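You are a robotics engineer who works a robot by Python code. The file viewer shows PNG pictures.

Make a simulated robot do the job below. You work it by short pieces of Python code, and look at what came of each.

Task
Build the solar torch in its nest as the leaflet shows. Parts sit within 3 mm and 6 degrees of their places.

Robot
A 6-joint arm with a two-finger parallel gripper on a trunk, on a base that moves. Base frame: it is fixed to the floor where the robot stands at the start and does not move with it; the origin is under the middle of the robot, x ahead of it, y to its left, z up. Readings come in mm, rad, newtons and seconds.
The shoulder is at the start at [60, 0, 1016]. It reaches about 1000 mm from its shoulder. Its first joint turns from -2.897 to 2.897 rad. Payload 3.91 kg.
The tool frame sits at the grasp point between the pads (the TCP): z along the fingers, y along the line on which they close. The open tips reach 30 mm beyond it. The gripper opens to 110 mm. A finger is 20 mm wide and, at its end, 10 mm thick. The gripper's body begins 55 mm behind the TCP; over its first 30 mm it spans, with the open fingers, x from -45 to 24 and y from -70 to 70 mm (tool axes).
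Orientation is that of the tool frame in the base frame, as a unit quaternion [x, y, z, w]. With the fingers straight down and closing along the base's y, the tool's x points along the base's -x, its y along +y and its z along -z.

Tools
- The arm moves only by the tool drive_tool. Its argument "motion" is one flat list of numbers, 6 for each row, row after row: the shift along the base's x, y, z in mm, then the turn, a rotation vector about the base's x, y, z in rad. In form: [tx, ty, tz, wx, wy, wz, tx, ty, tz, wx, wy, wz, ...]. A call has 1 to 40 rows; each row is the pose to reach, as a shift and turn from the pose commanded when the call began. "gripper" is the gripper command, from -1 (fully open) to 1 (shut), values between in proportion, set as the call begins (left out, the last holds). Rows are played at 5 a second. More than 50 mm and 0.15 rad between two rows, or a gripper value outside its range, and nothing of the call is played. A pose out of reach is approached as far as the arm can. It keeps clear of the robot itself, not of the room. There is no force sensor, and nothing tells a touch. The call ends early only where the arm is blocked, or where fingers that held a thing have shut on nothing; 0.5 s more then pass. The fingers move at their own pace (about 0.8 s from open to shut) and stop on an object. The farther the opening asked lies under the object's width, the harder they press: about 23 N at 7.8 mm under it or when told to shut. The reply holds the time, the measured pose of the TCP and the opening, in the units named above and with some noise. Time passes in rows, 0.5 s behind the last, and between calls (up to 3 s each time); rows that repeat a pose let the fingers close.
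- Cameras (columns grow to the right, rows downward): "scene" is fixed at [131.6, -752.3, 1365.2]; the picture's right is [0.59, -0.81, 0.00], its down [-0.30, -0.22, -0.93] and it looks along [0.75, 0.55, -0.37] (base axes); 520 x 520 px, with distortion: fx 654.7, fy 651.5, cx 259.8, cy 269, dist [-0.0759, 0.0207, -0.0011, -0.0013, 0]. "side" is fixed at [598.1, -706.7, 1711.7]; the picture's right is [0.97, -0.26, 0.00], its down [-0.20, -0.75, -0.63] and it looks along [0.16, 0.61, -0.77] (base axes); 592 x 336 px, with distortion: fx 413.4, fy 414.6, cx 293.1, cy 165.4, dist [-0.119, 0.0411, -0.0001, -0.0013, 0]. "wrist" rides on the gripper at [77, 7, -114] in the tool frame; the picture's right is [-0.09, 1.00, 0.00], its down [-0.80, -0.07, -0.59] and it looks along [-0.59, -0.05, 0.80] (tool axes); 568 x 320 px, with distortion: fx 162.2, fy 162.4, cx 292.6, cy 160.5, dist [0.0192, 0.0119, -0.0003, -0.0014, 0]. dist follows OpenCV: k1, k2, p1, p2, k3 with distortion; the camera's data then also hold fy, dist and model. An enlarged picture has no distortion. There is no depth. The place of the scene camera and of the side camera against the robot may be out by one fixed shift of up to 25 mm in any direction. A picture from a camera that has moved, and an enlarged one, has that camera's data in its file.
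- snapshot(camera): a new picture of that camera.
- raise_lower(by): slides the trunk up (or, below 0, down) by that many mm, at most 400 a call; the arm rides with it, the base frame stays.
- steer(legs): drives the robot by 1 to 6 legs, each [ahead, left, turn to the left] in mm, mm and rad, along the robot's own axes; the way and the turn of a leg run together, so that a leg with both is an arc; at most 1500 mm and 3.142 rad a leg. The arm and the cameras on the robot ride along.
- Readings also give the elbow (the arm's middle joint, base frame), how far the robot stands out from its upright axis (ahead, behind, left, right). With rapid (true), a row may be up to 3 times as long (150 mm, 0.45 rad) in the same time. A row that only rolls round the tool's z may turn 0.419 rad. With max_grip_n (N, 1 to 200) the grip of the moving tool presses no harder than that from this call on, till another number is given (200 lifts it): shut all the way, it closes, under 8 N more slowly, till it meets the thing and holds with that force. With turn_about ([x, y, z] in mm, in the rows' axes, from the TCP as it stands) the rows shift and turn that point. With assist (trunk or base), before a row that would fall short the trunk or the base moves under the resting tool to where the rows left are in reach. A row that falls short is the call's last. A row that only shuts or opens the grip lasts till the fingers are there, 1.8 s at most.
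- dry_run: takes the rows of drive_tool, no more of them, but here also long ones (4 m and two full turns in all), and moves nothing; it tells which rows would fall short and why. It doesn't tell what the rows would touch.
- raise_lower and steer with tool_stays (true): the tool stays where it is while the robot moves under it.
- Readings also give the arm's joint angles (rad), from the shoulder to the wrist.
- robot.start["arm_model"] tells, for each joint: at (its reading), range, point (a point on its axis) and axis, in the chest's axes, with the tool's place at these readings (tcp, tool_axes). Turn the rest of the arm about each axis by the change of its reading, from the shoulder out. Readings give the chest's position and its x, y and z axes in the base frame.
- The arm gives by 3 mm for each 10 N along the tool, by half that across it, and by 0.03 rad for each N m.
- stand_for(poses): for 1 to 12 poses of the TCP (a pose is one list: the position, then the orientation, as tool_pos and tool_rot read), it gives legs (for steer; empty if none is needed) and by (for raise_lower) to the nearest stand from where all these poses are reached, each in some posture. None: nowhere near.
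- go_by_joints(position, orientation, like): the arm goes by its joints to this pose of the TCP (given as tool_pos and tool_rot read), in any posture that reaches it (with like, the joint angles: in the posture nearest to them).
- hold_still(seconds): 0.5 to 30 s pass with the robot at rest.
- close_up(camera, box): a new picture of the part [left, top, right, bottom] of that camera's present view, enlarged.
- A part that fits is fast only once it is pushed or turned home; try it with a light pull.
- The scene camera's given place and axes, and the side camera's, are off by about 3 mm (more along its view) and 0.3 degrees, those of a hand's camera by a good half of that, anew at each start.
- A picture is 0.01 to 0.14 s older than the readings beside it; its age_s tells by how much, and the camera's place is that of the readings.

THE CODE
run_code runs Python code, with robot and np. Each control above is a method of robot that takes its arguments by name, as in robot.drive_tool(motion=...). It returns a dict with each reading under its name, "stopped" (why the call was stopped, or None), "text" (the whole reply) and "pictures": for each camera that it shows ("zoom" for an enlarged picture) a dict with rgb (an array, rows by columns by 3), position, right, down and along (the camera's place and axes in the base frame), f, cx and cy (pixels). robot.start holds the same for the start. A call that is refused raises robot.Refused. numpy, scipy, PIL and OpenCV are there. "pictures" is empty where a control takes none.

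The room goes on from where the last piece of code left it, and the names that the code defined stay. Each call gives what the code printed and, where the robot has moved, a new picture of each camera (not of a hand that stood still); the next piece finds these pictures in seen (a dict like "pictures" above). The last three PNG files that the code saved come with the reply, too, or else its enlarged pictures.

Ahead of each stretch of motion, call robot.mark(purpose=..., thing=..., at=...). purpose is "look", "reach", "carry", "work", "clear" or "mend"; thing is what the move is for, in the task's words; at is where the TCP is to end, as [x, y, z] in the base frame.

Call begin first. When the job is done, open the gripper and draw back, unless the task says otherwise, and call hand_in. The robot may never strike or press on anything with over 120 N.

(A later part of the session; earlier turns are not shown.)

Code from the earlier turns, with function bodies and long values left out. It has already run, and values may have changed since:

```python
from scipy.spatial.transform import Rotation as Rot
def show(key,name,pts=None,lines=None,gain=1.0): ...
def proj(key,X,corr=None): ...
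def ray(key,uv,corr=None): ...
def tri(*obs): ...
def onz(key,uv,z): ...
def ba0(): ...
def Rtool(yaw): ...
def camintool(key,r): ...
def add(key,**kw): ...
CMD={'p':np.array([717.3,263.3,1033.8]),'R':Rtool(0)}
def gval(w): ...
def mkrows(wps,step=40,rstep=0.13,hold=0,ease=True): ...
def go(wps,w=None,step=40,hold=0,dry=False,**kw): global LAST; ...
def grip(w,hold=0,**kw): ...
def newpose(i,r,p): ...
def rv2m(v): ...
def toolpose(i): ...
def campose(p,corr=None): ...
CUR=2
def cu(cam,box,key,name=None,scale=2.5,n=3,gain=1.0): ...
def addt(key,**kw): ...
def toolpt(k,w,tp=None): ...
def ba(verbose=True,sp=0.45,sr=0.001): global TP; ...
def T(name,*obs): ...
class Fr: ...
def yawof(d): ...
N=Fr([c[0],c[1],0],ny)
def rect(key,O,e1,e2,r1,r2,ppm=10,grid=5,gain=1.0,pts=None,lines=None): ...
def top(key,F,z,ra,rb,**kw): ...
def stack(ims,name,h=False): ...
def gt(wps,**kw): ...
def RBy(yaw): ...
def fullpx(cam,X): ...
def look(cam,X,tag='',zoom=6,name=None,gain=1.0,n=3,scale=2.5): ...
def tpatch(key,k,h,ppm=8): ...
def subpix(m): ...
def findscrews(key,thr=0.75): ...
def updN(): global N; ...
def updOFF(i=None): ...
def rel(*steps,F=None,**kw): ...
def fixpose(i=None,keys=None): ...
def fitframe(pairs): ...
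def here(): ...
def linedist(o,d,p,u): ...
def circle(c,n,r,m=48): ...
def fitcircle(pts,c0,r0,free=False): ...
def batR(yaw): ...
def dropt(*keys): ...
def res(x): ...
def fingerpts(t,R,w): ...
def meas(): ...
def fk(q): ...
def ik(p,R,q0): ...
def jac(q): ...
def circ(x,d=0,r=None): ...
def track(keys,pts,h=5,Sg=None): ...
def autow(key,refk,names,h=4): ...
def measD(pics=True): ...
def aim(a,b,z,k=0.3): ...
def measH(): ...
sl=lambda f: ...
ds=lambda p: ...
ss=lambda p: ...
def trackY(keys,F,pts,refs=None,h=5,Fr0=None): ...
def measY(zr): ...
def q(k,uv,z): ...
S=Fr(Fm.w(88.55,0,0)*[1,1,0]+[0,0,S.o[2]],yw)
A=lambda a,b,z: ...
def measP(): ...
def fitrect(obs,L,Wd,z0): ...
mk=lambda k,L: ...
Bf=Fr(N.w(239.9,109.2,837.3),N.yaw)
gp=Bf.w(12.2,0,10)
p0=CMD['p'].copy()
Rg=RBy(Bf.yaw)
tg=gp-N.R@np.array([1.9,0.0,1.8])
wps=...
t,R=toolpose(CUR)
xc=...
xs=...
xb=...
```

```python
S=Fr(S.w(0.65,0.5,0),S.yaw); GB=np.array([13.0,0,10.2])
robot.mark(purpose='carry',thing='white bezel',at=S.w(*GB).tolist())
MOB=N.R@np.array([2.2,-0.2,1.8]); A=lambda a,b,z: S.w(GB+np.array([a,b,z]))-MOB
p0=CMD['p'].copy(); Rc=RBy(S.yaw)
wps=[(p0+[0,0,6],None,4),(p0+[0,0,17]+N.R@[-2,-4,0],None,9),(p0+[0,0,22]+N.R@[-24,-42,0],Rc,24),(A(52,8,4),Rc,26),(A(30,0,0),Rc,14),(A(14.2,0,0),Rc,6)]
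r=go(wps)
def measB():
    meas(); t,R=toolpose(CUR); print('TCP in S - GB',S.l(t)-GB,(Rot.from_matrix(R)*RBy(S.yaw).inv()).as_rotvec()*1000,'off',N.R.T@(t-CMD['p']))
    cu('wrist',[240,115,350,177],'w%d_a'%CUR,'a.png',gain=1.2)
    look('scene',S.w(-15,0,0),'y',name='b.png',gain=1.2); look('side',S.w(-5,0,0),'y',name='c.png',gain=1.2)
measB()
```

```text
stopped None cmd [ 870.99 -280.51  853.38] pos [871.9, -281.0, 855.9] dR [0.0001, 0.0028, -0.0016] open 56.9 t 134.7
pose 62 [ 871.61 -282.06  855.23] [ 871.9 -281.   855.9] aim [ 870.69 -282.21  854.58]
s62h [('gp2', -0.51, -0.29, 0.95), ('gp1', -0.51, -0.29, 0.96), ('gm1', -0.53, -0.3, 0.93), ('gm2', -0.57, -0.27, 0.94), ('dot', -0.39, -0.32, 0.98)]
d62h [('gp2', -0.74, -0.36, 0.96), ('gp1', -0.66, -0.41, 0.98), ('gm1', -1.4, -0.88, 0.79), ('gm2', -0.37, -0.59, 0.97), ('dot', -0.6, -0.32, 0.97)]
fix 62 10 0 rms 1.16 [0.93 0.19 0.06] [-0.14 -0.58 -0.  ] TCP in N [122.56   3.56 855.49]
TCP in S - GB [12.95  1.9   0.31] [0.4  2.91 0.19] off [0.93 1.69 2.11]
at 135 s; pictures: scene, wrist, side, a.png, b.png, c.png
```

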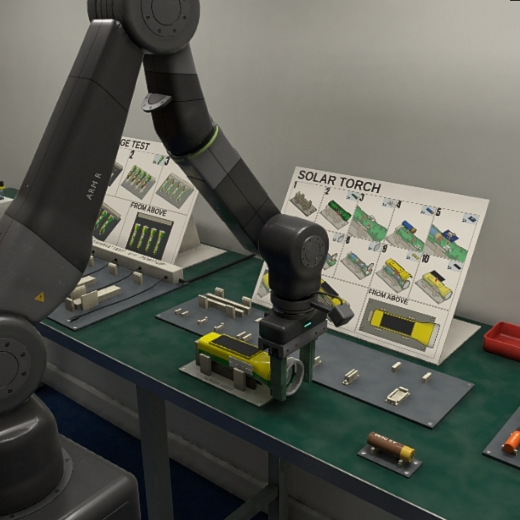

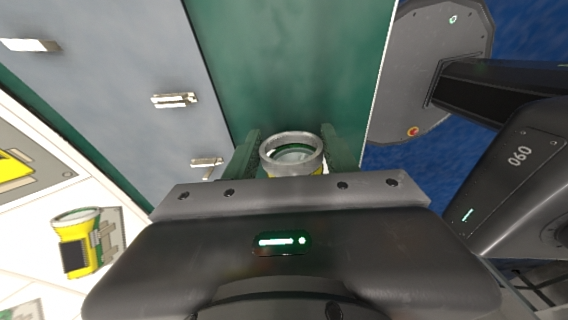

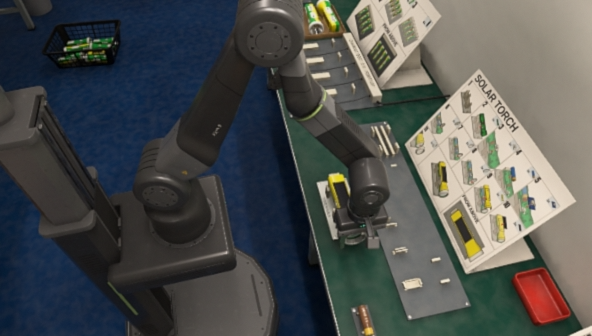

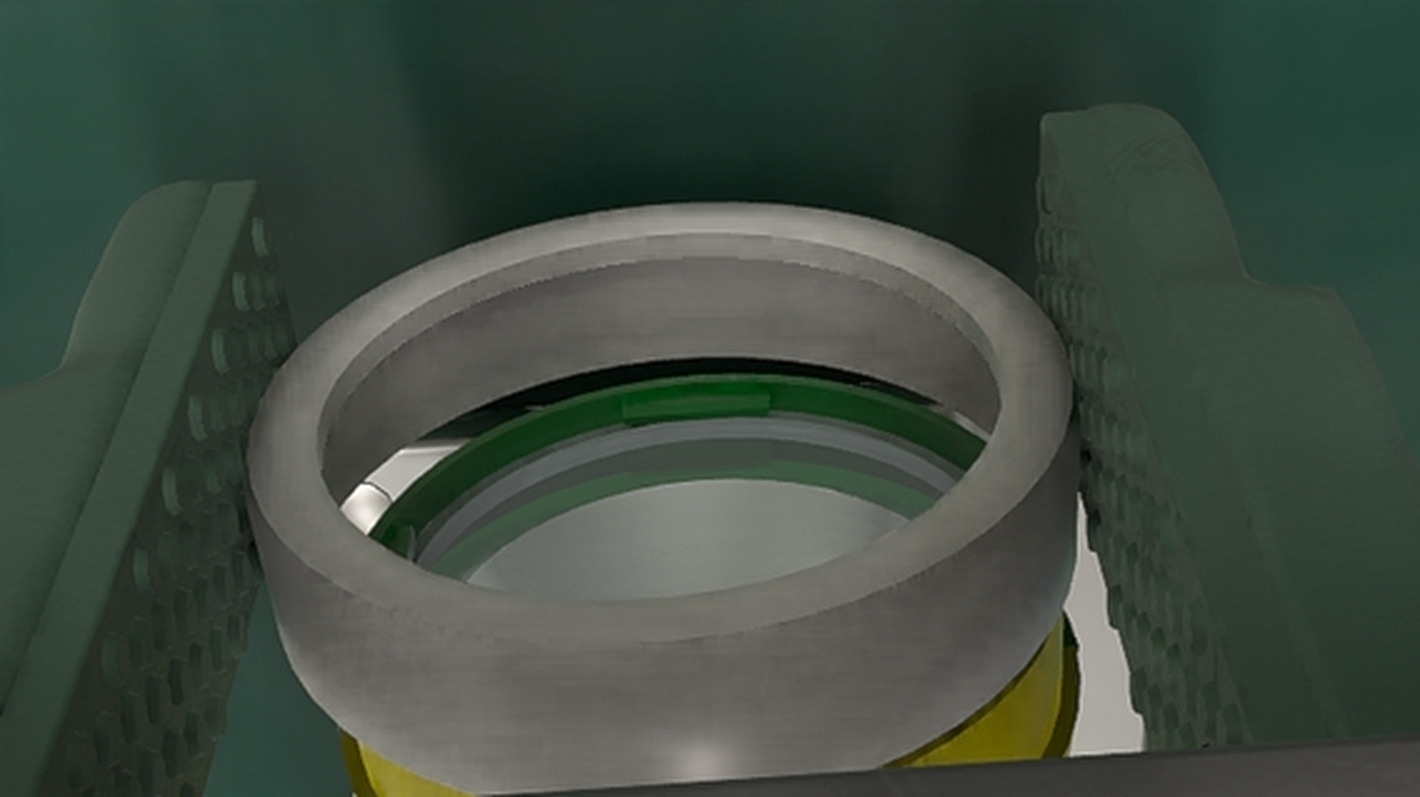

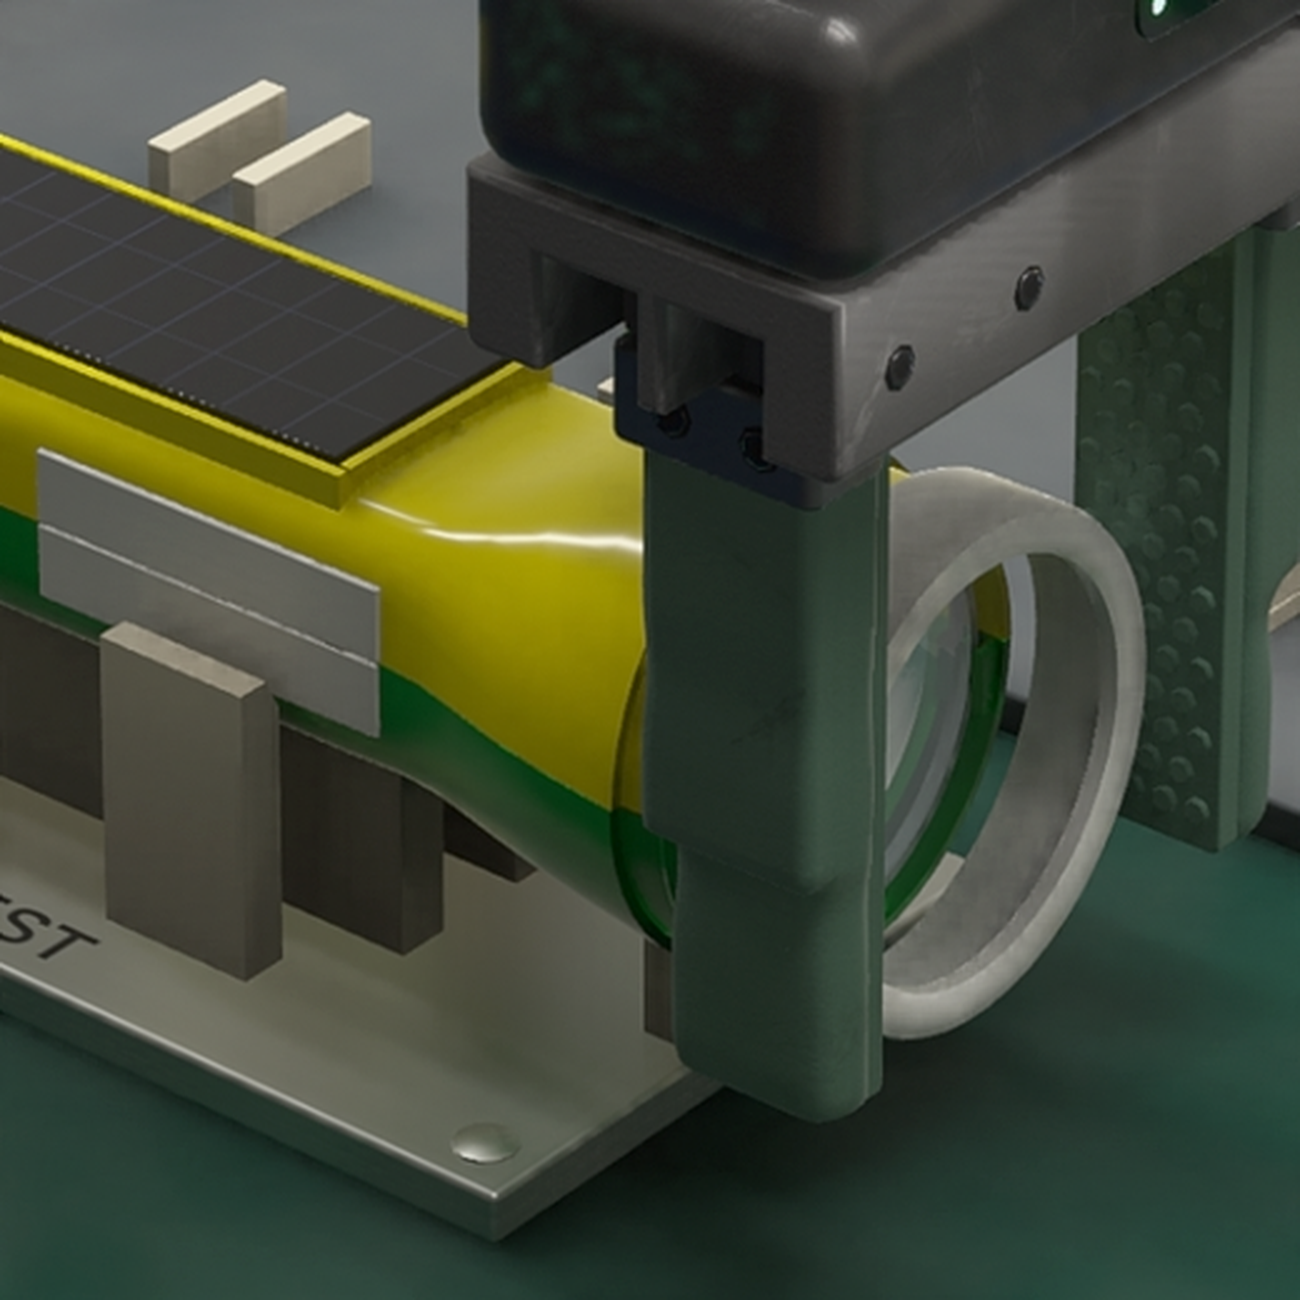

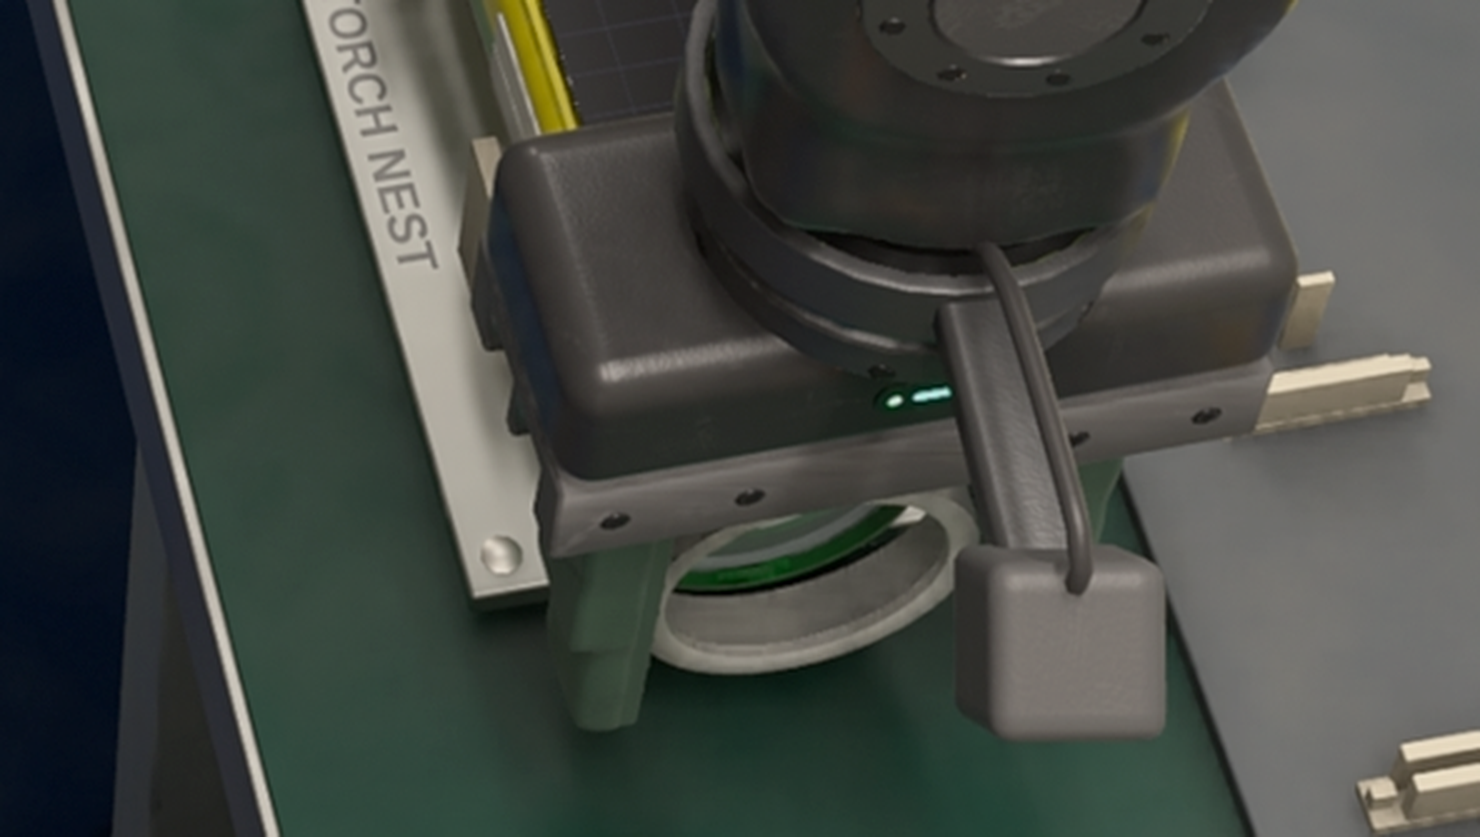

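```python
def ovB():
    t,R=toolpose(CUR); n=S.R[:,0]; c=t+R@np.array([-GB[0],0,GB[2]]); nb=R[:,0]
    L=[circle(c,nb,28.8,90),circle(c,nb,27.1,90),circle(c+13.8*nb,nb,28.6,90),circle(S.w(11.5,0,0),n,24.8,90),circle(S.w(0.4,0,0),n,28.4,90)]
    show('w%d_a'%CUR,'a.png',lines=L,gain=1.5); show('s%dy'%CUR,'b.png',lines=L,gain=1.4); print(S.l(c))
ovB()
```

```text
[12.94  1.87  0.32]
at 135 s; pictures: a.png, b.png
```

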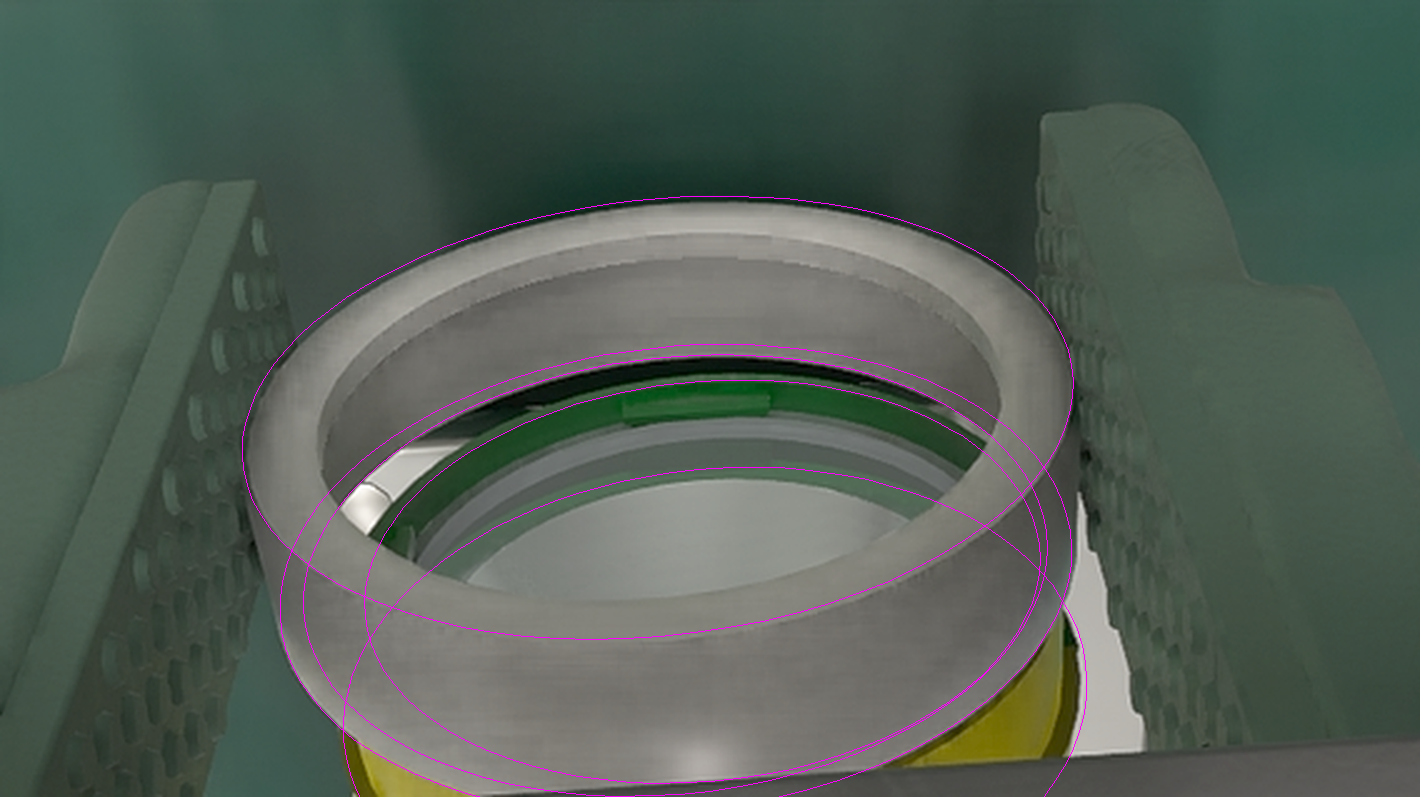

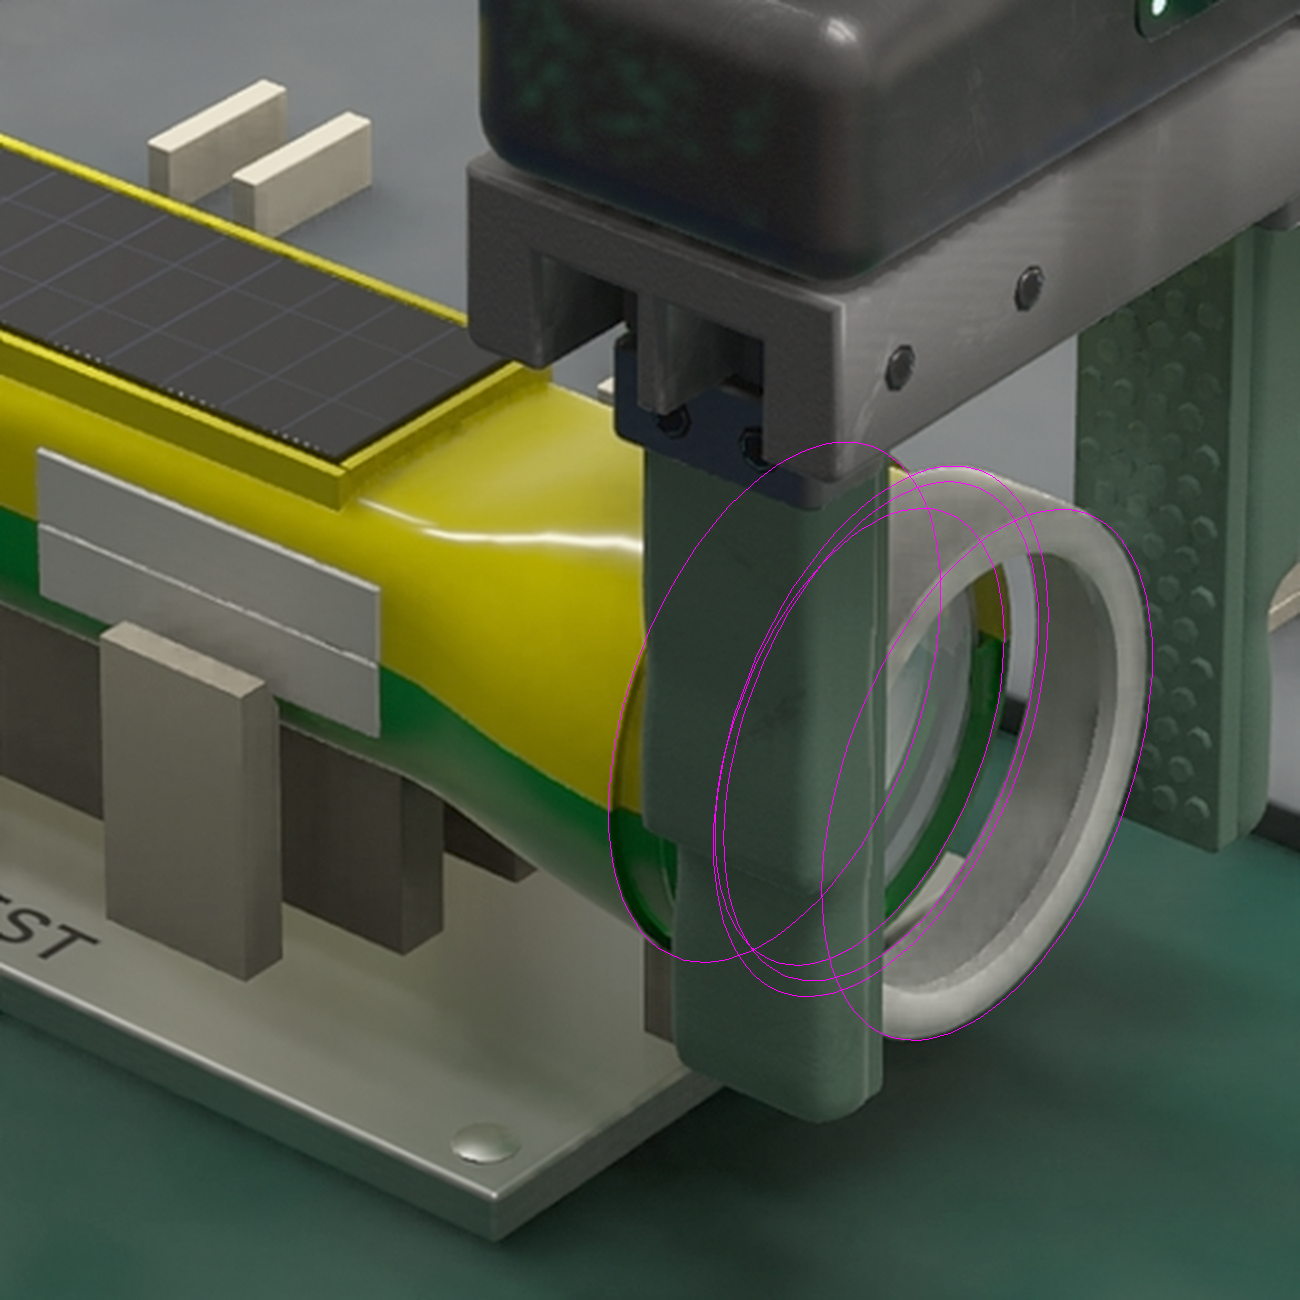

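```python
r=rel((-0.3,-1.45,0,1.0),(-5.6,-1.45,0,1.4),F=S)
measB()
```

```text
stopped None cmd [ 869.86 -274.84  853.38] pos [870.4, -276.4, 856.4] dR [0.0001, 0.0028, -0.0002] open 56.9 t 136.2
pose 63 [ 869.36 -275.82  855.08] [ 870.4 -276.4  856.4] aim [ 869.56 -276.54  854.58]
s63h [('gp2', -1.79, 0.11, 0.94), ('gp1', -1.8, 0.08, 0.94), ('gm1', -1.84, 0.15, 0.95), ('gm2', -1.9, 0.16, 0.95), ('dot', -1.8, 0.11, 0.99)]
d63h [('gp2', -1.59, 0.18, 0.96), ('gp1', -1.51, 0.15, 0.97), ('gm1', -2.07, -0.18, 0.81), ('gm2', -1.33, 0.1, 0.98), ('dot', -1.51, 0.27, 0.98)]
fix 63 10 0 rms 0.94 [ 1.54 -0.24  0.05] [0.07 0.01 0.04] TCP in N [117.35   1.81 855.53]
TCP in S - GB [7.72 0.2  0.35] [-0.47  2.86  0.3 ] off [1.3  1.44 2.15]
at 136 s; pictures: scene, wrist, side, a.png, b.png, c.png
```

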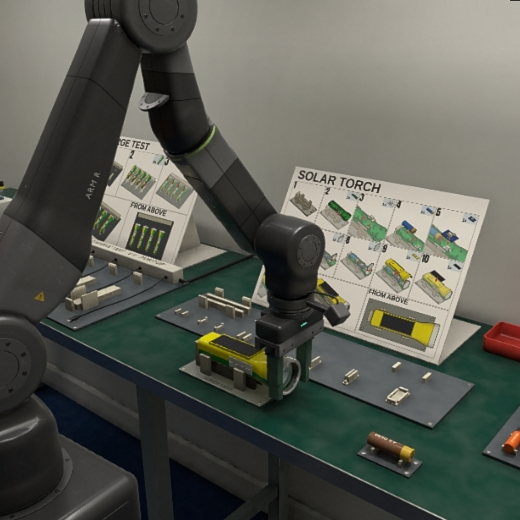

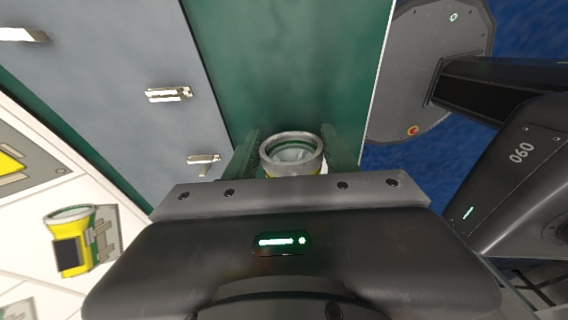

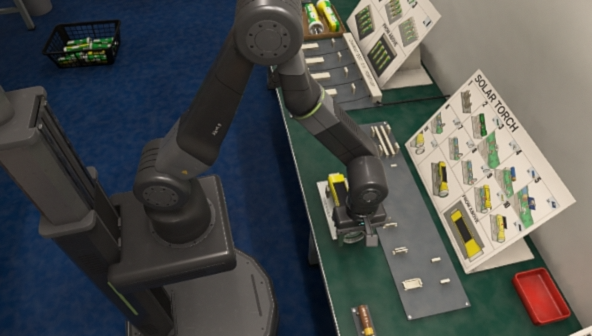

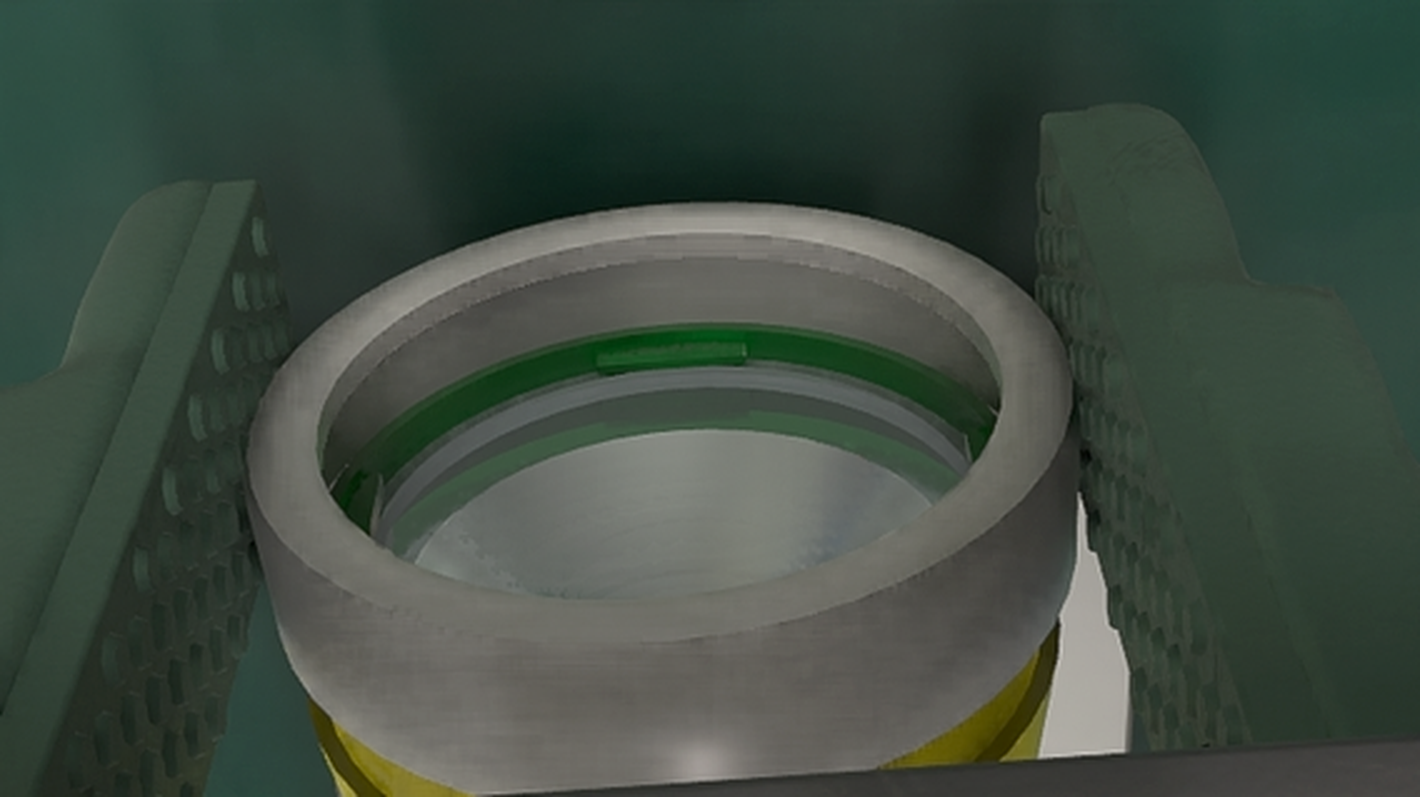

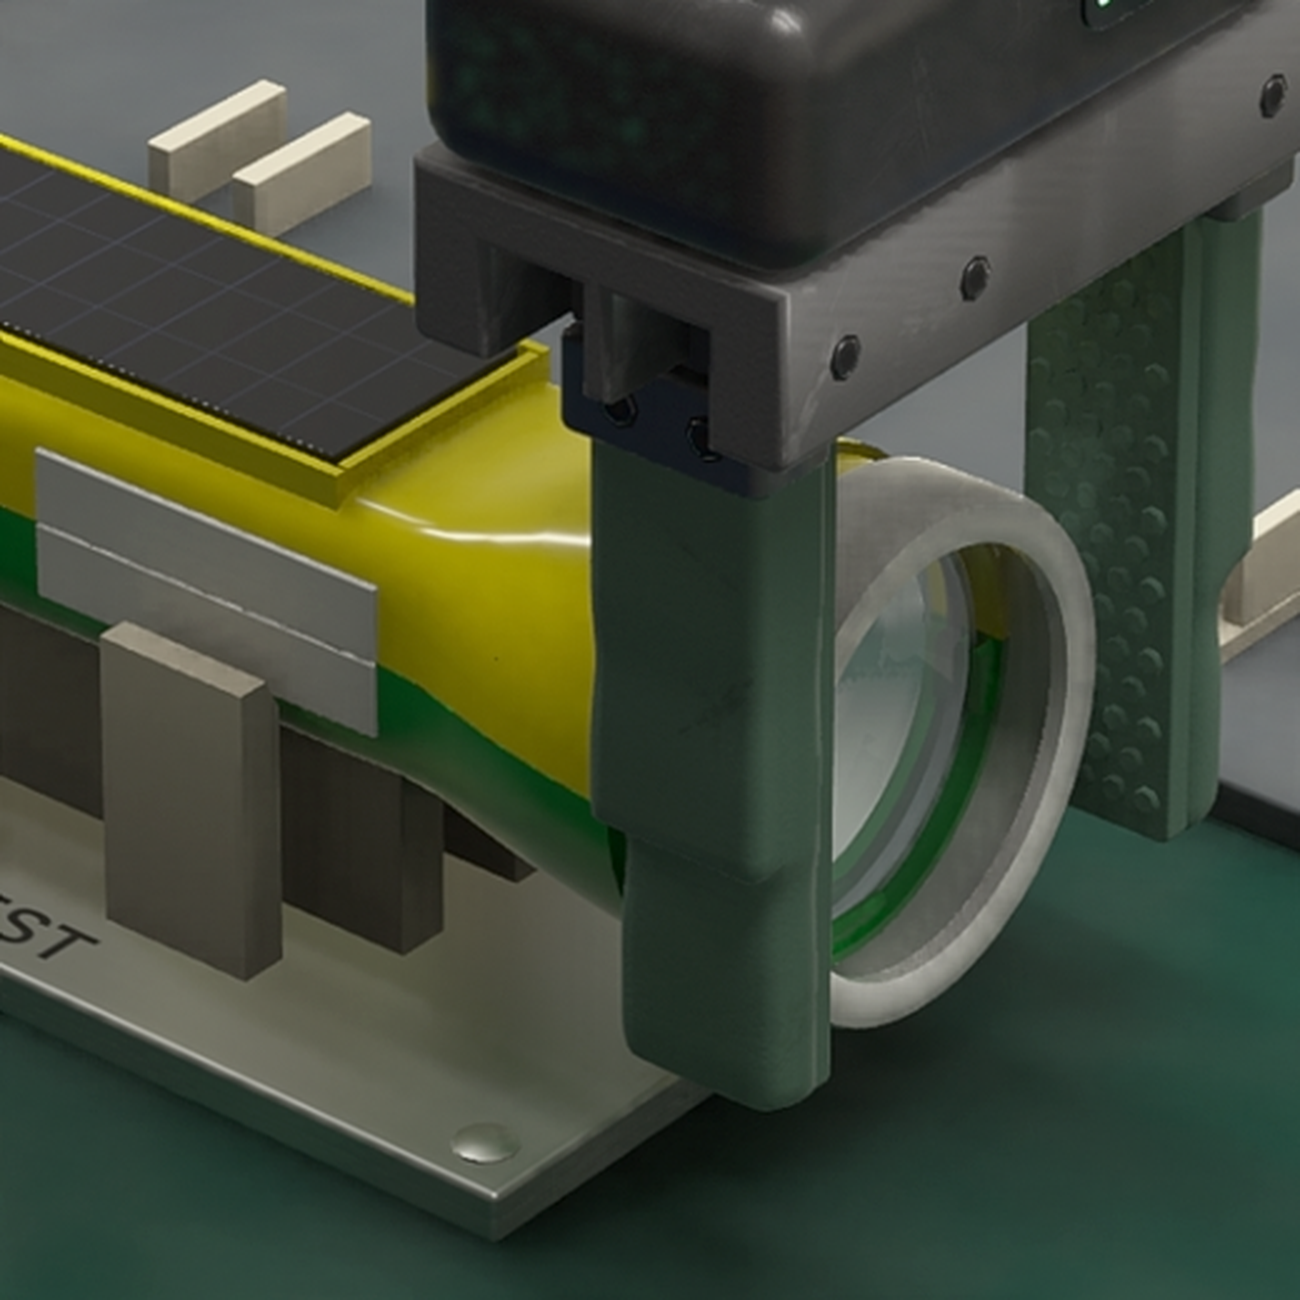

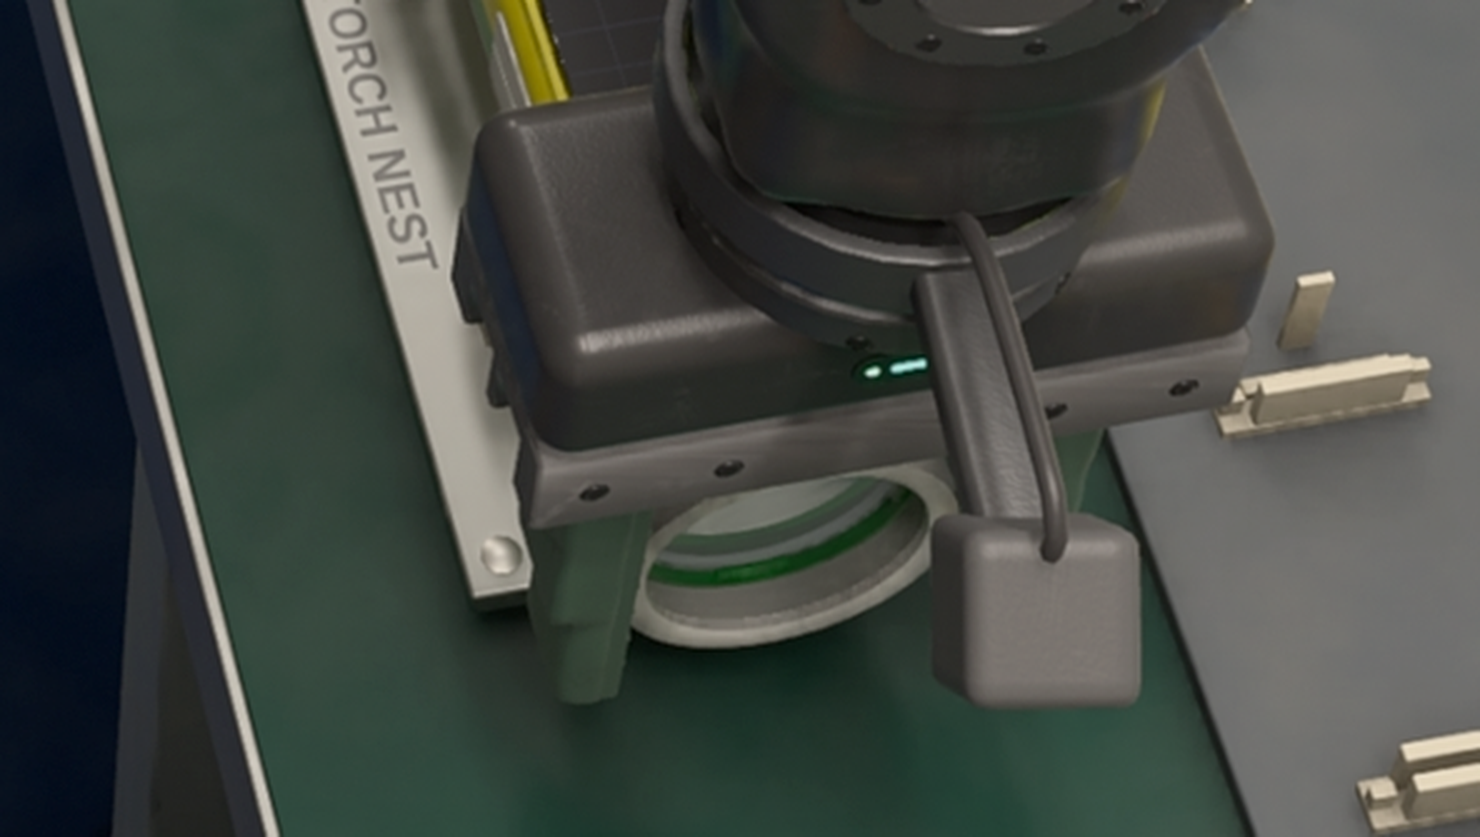

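```python
robot.mark(purpose='work',thing='white bezel',at=S.w(GB+np.array([-1,-0.5,0])).tolist())
r=rel((-11.0,-0.7,-0.1,1.7),F=S)
measB()
```

```text
stopped None cmd [ 869.78 -263.82  853.28] pos [870.4, -268.2, 856.4] dR [0.0002, 0.0057, -0.0045] open 56.9 t 137.8
pose 64 [ 869.81 -267.62  855.38] [ 870.4 -268.2  856.4] aim [ 869.48 -265.52  854.48]
s64h [('gp2', -0.58, 0.53, 0.95), ('gp1', -0.64, 0.51, 0.95), ('gm1', -0.79, 0.52, 0.94), ('gm2', -0.86, 0.55, 0.95), ('dot', -0.61, 0.5, 0.99)]
d64h [('gp2', -0.39, 0.56, 0.96), ('gp1', -0.35, 0.53, 0.98), ('gm1', -0.6, 0.47, 0.93), ('gm2', -0.23, 0.47, 0.97), ('dot', -0.32, 0.66, 0.98)]
fix 64 10 0 rms 0.54 [ 0.35 -0.25 -0.28] [-0.01 -0.51 -0.41] TCP in N [109.23   0.4  855.4 ]
TCP in S - GB [-0.41 -1.14  0.22] [ 0.06  3.17 -3.74] off [4.18 0.83 2.12]
at 138 s; pictures: scene, wrist, side, a.png, b.png, c.png
```

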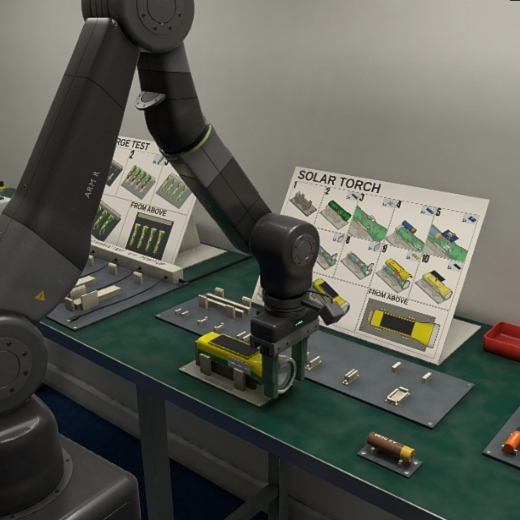

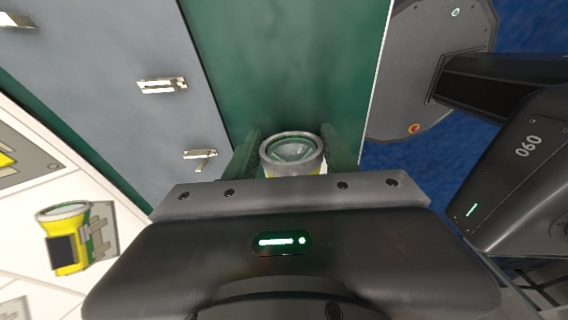

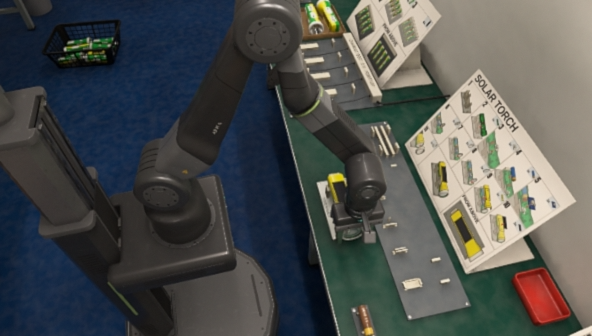

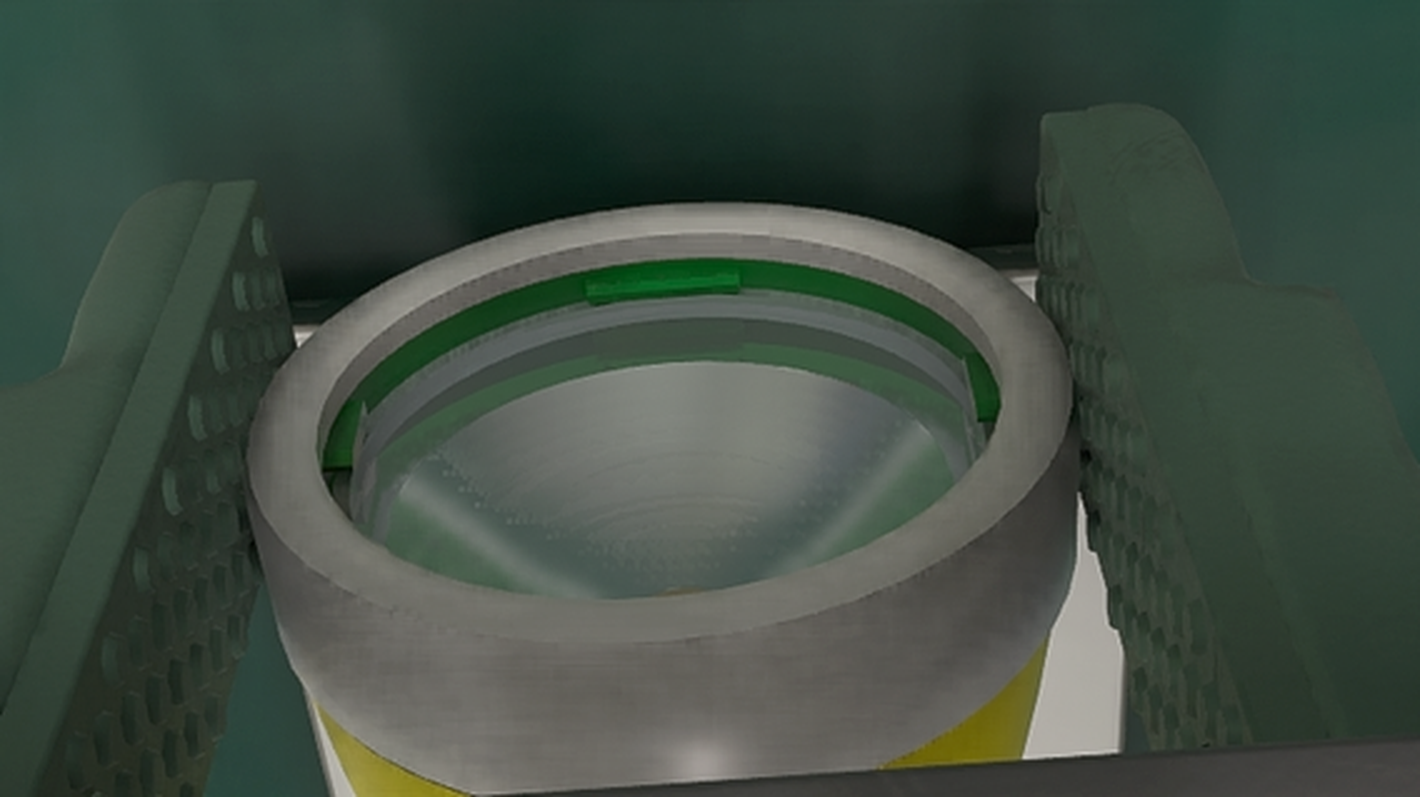

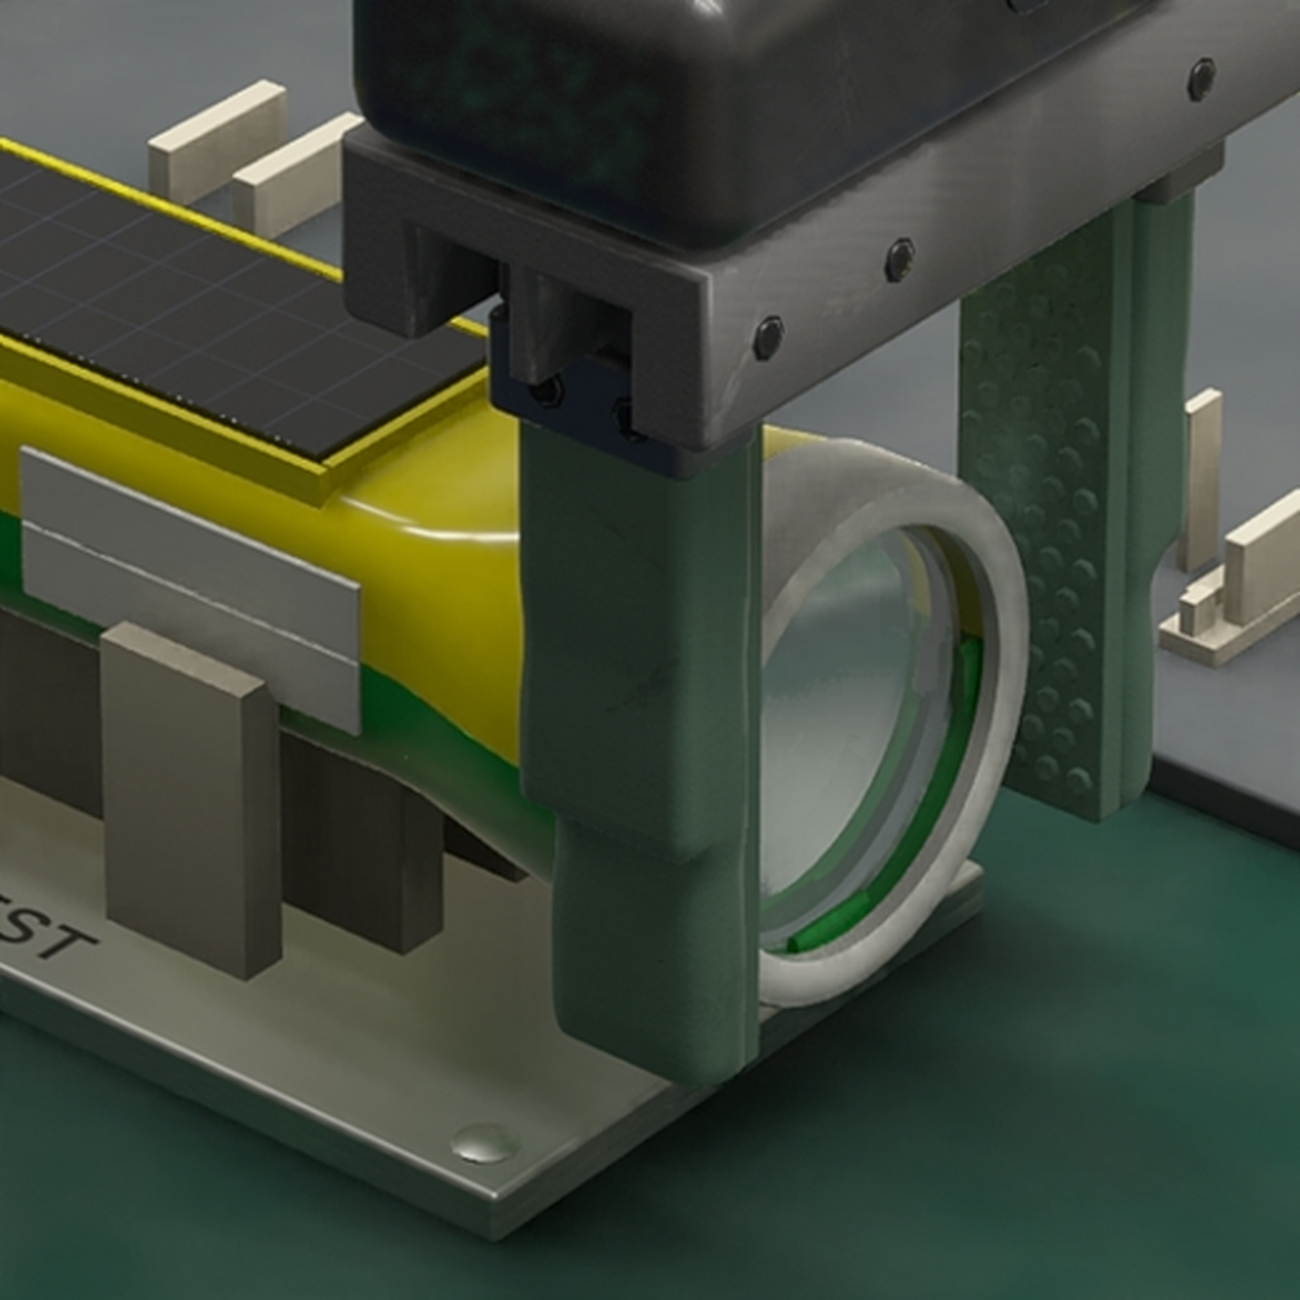

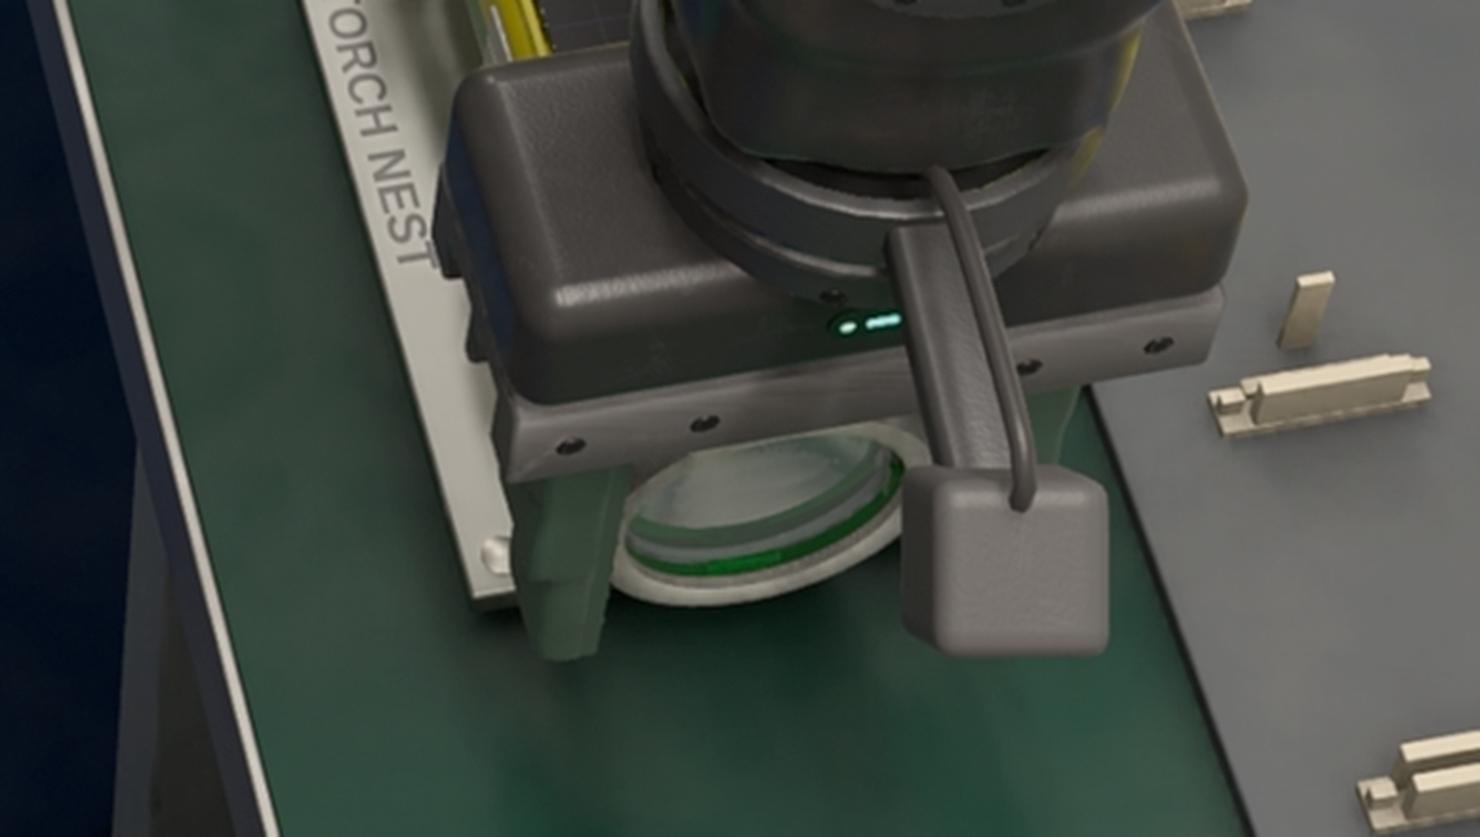

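```python
r=rel((3.9,-0.1,-0.2,1.4),F=S)
measB()
```

```text
stopped None cmd [ 869.46 -267.71  853.08] pos [868.8, -268.8, 855.7] dR [0.0028, -0.0001, -0.003] open 56.9 t 138.6
pose 65 [ 867.82 -268.6   855.53] [ 868.8 -268.8  855.7] aim [ 869.16 -269.41  854.28]
s65h [('gp2', -2.22, 0.65, 0.94), ('gp1', -2.2, 0.65, 0.95), ('gm1', -2.21, 0.66, 0.95), ('gm2', -2.26, 0.69, 0.94), ('dot', -2.18, 0.6, 0.99)]
d65h [('gp2', -1.87, 0.97, 0.97), ('gp1', -1.81, 0.93, 0.98), ('gm1', -2.08, 0.72, 0.91), ('gm2', -1.61, 0.77, 0.97), ('dot', -1.84, 1.01, 0.97)]
fix 65 10 0 rms 0.66 [ 1.62 -0.45 -0.3 ] [0.08 0.28 0.4 ] TCP in N [110.34  -0.13 855.28]
TCP in S - GB [ 0.69 -1.68  0.1 ] [ 3.16  1.57 -0.39] off [1.39 0.36 2.2 ]
at 139 s; pictures: scene, wrist, side, a.png, b.png, c.png
```

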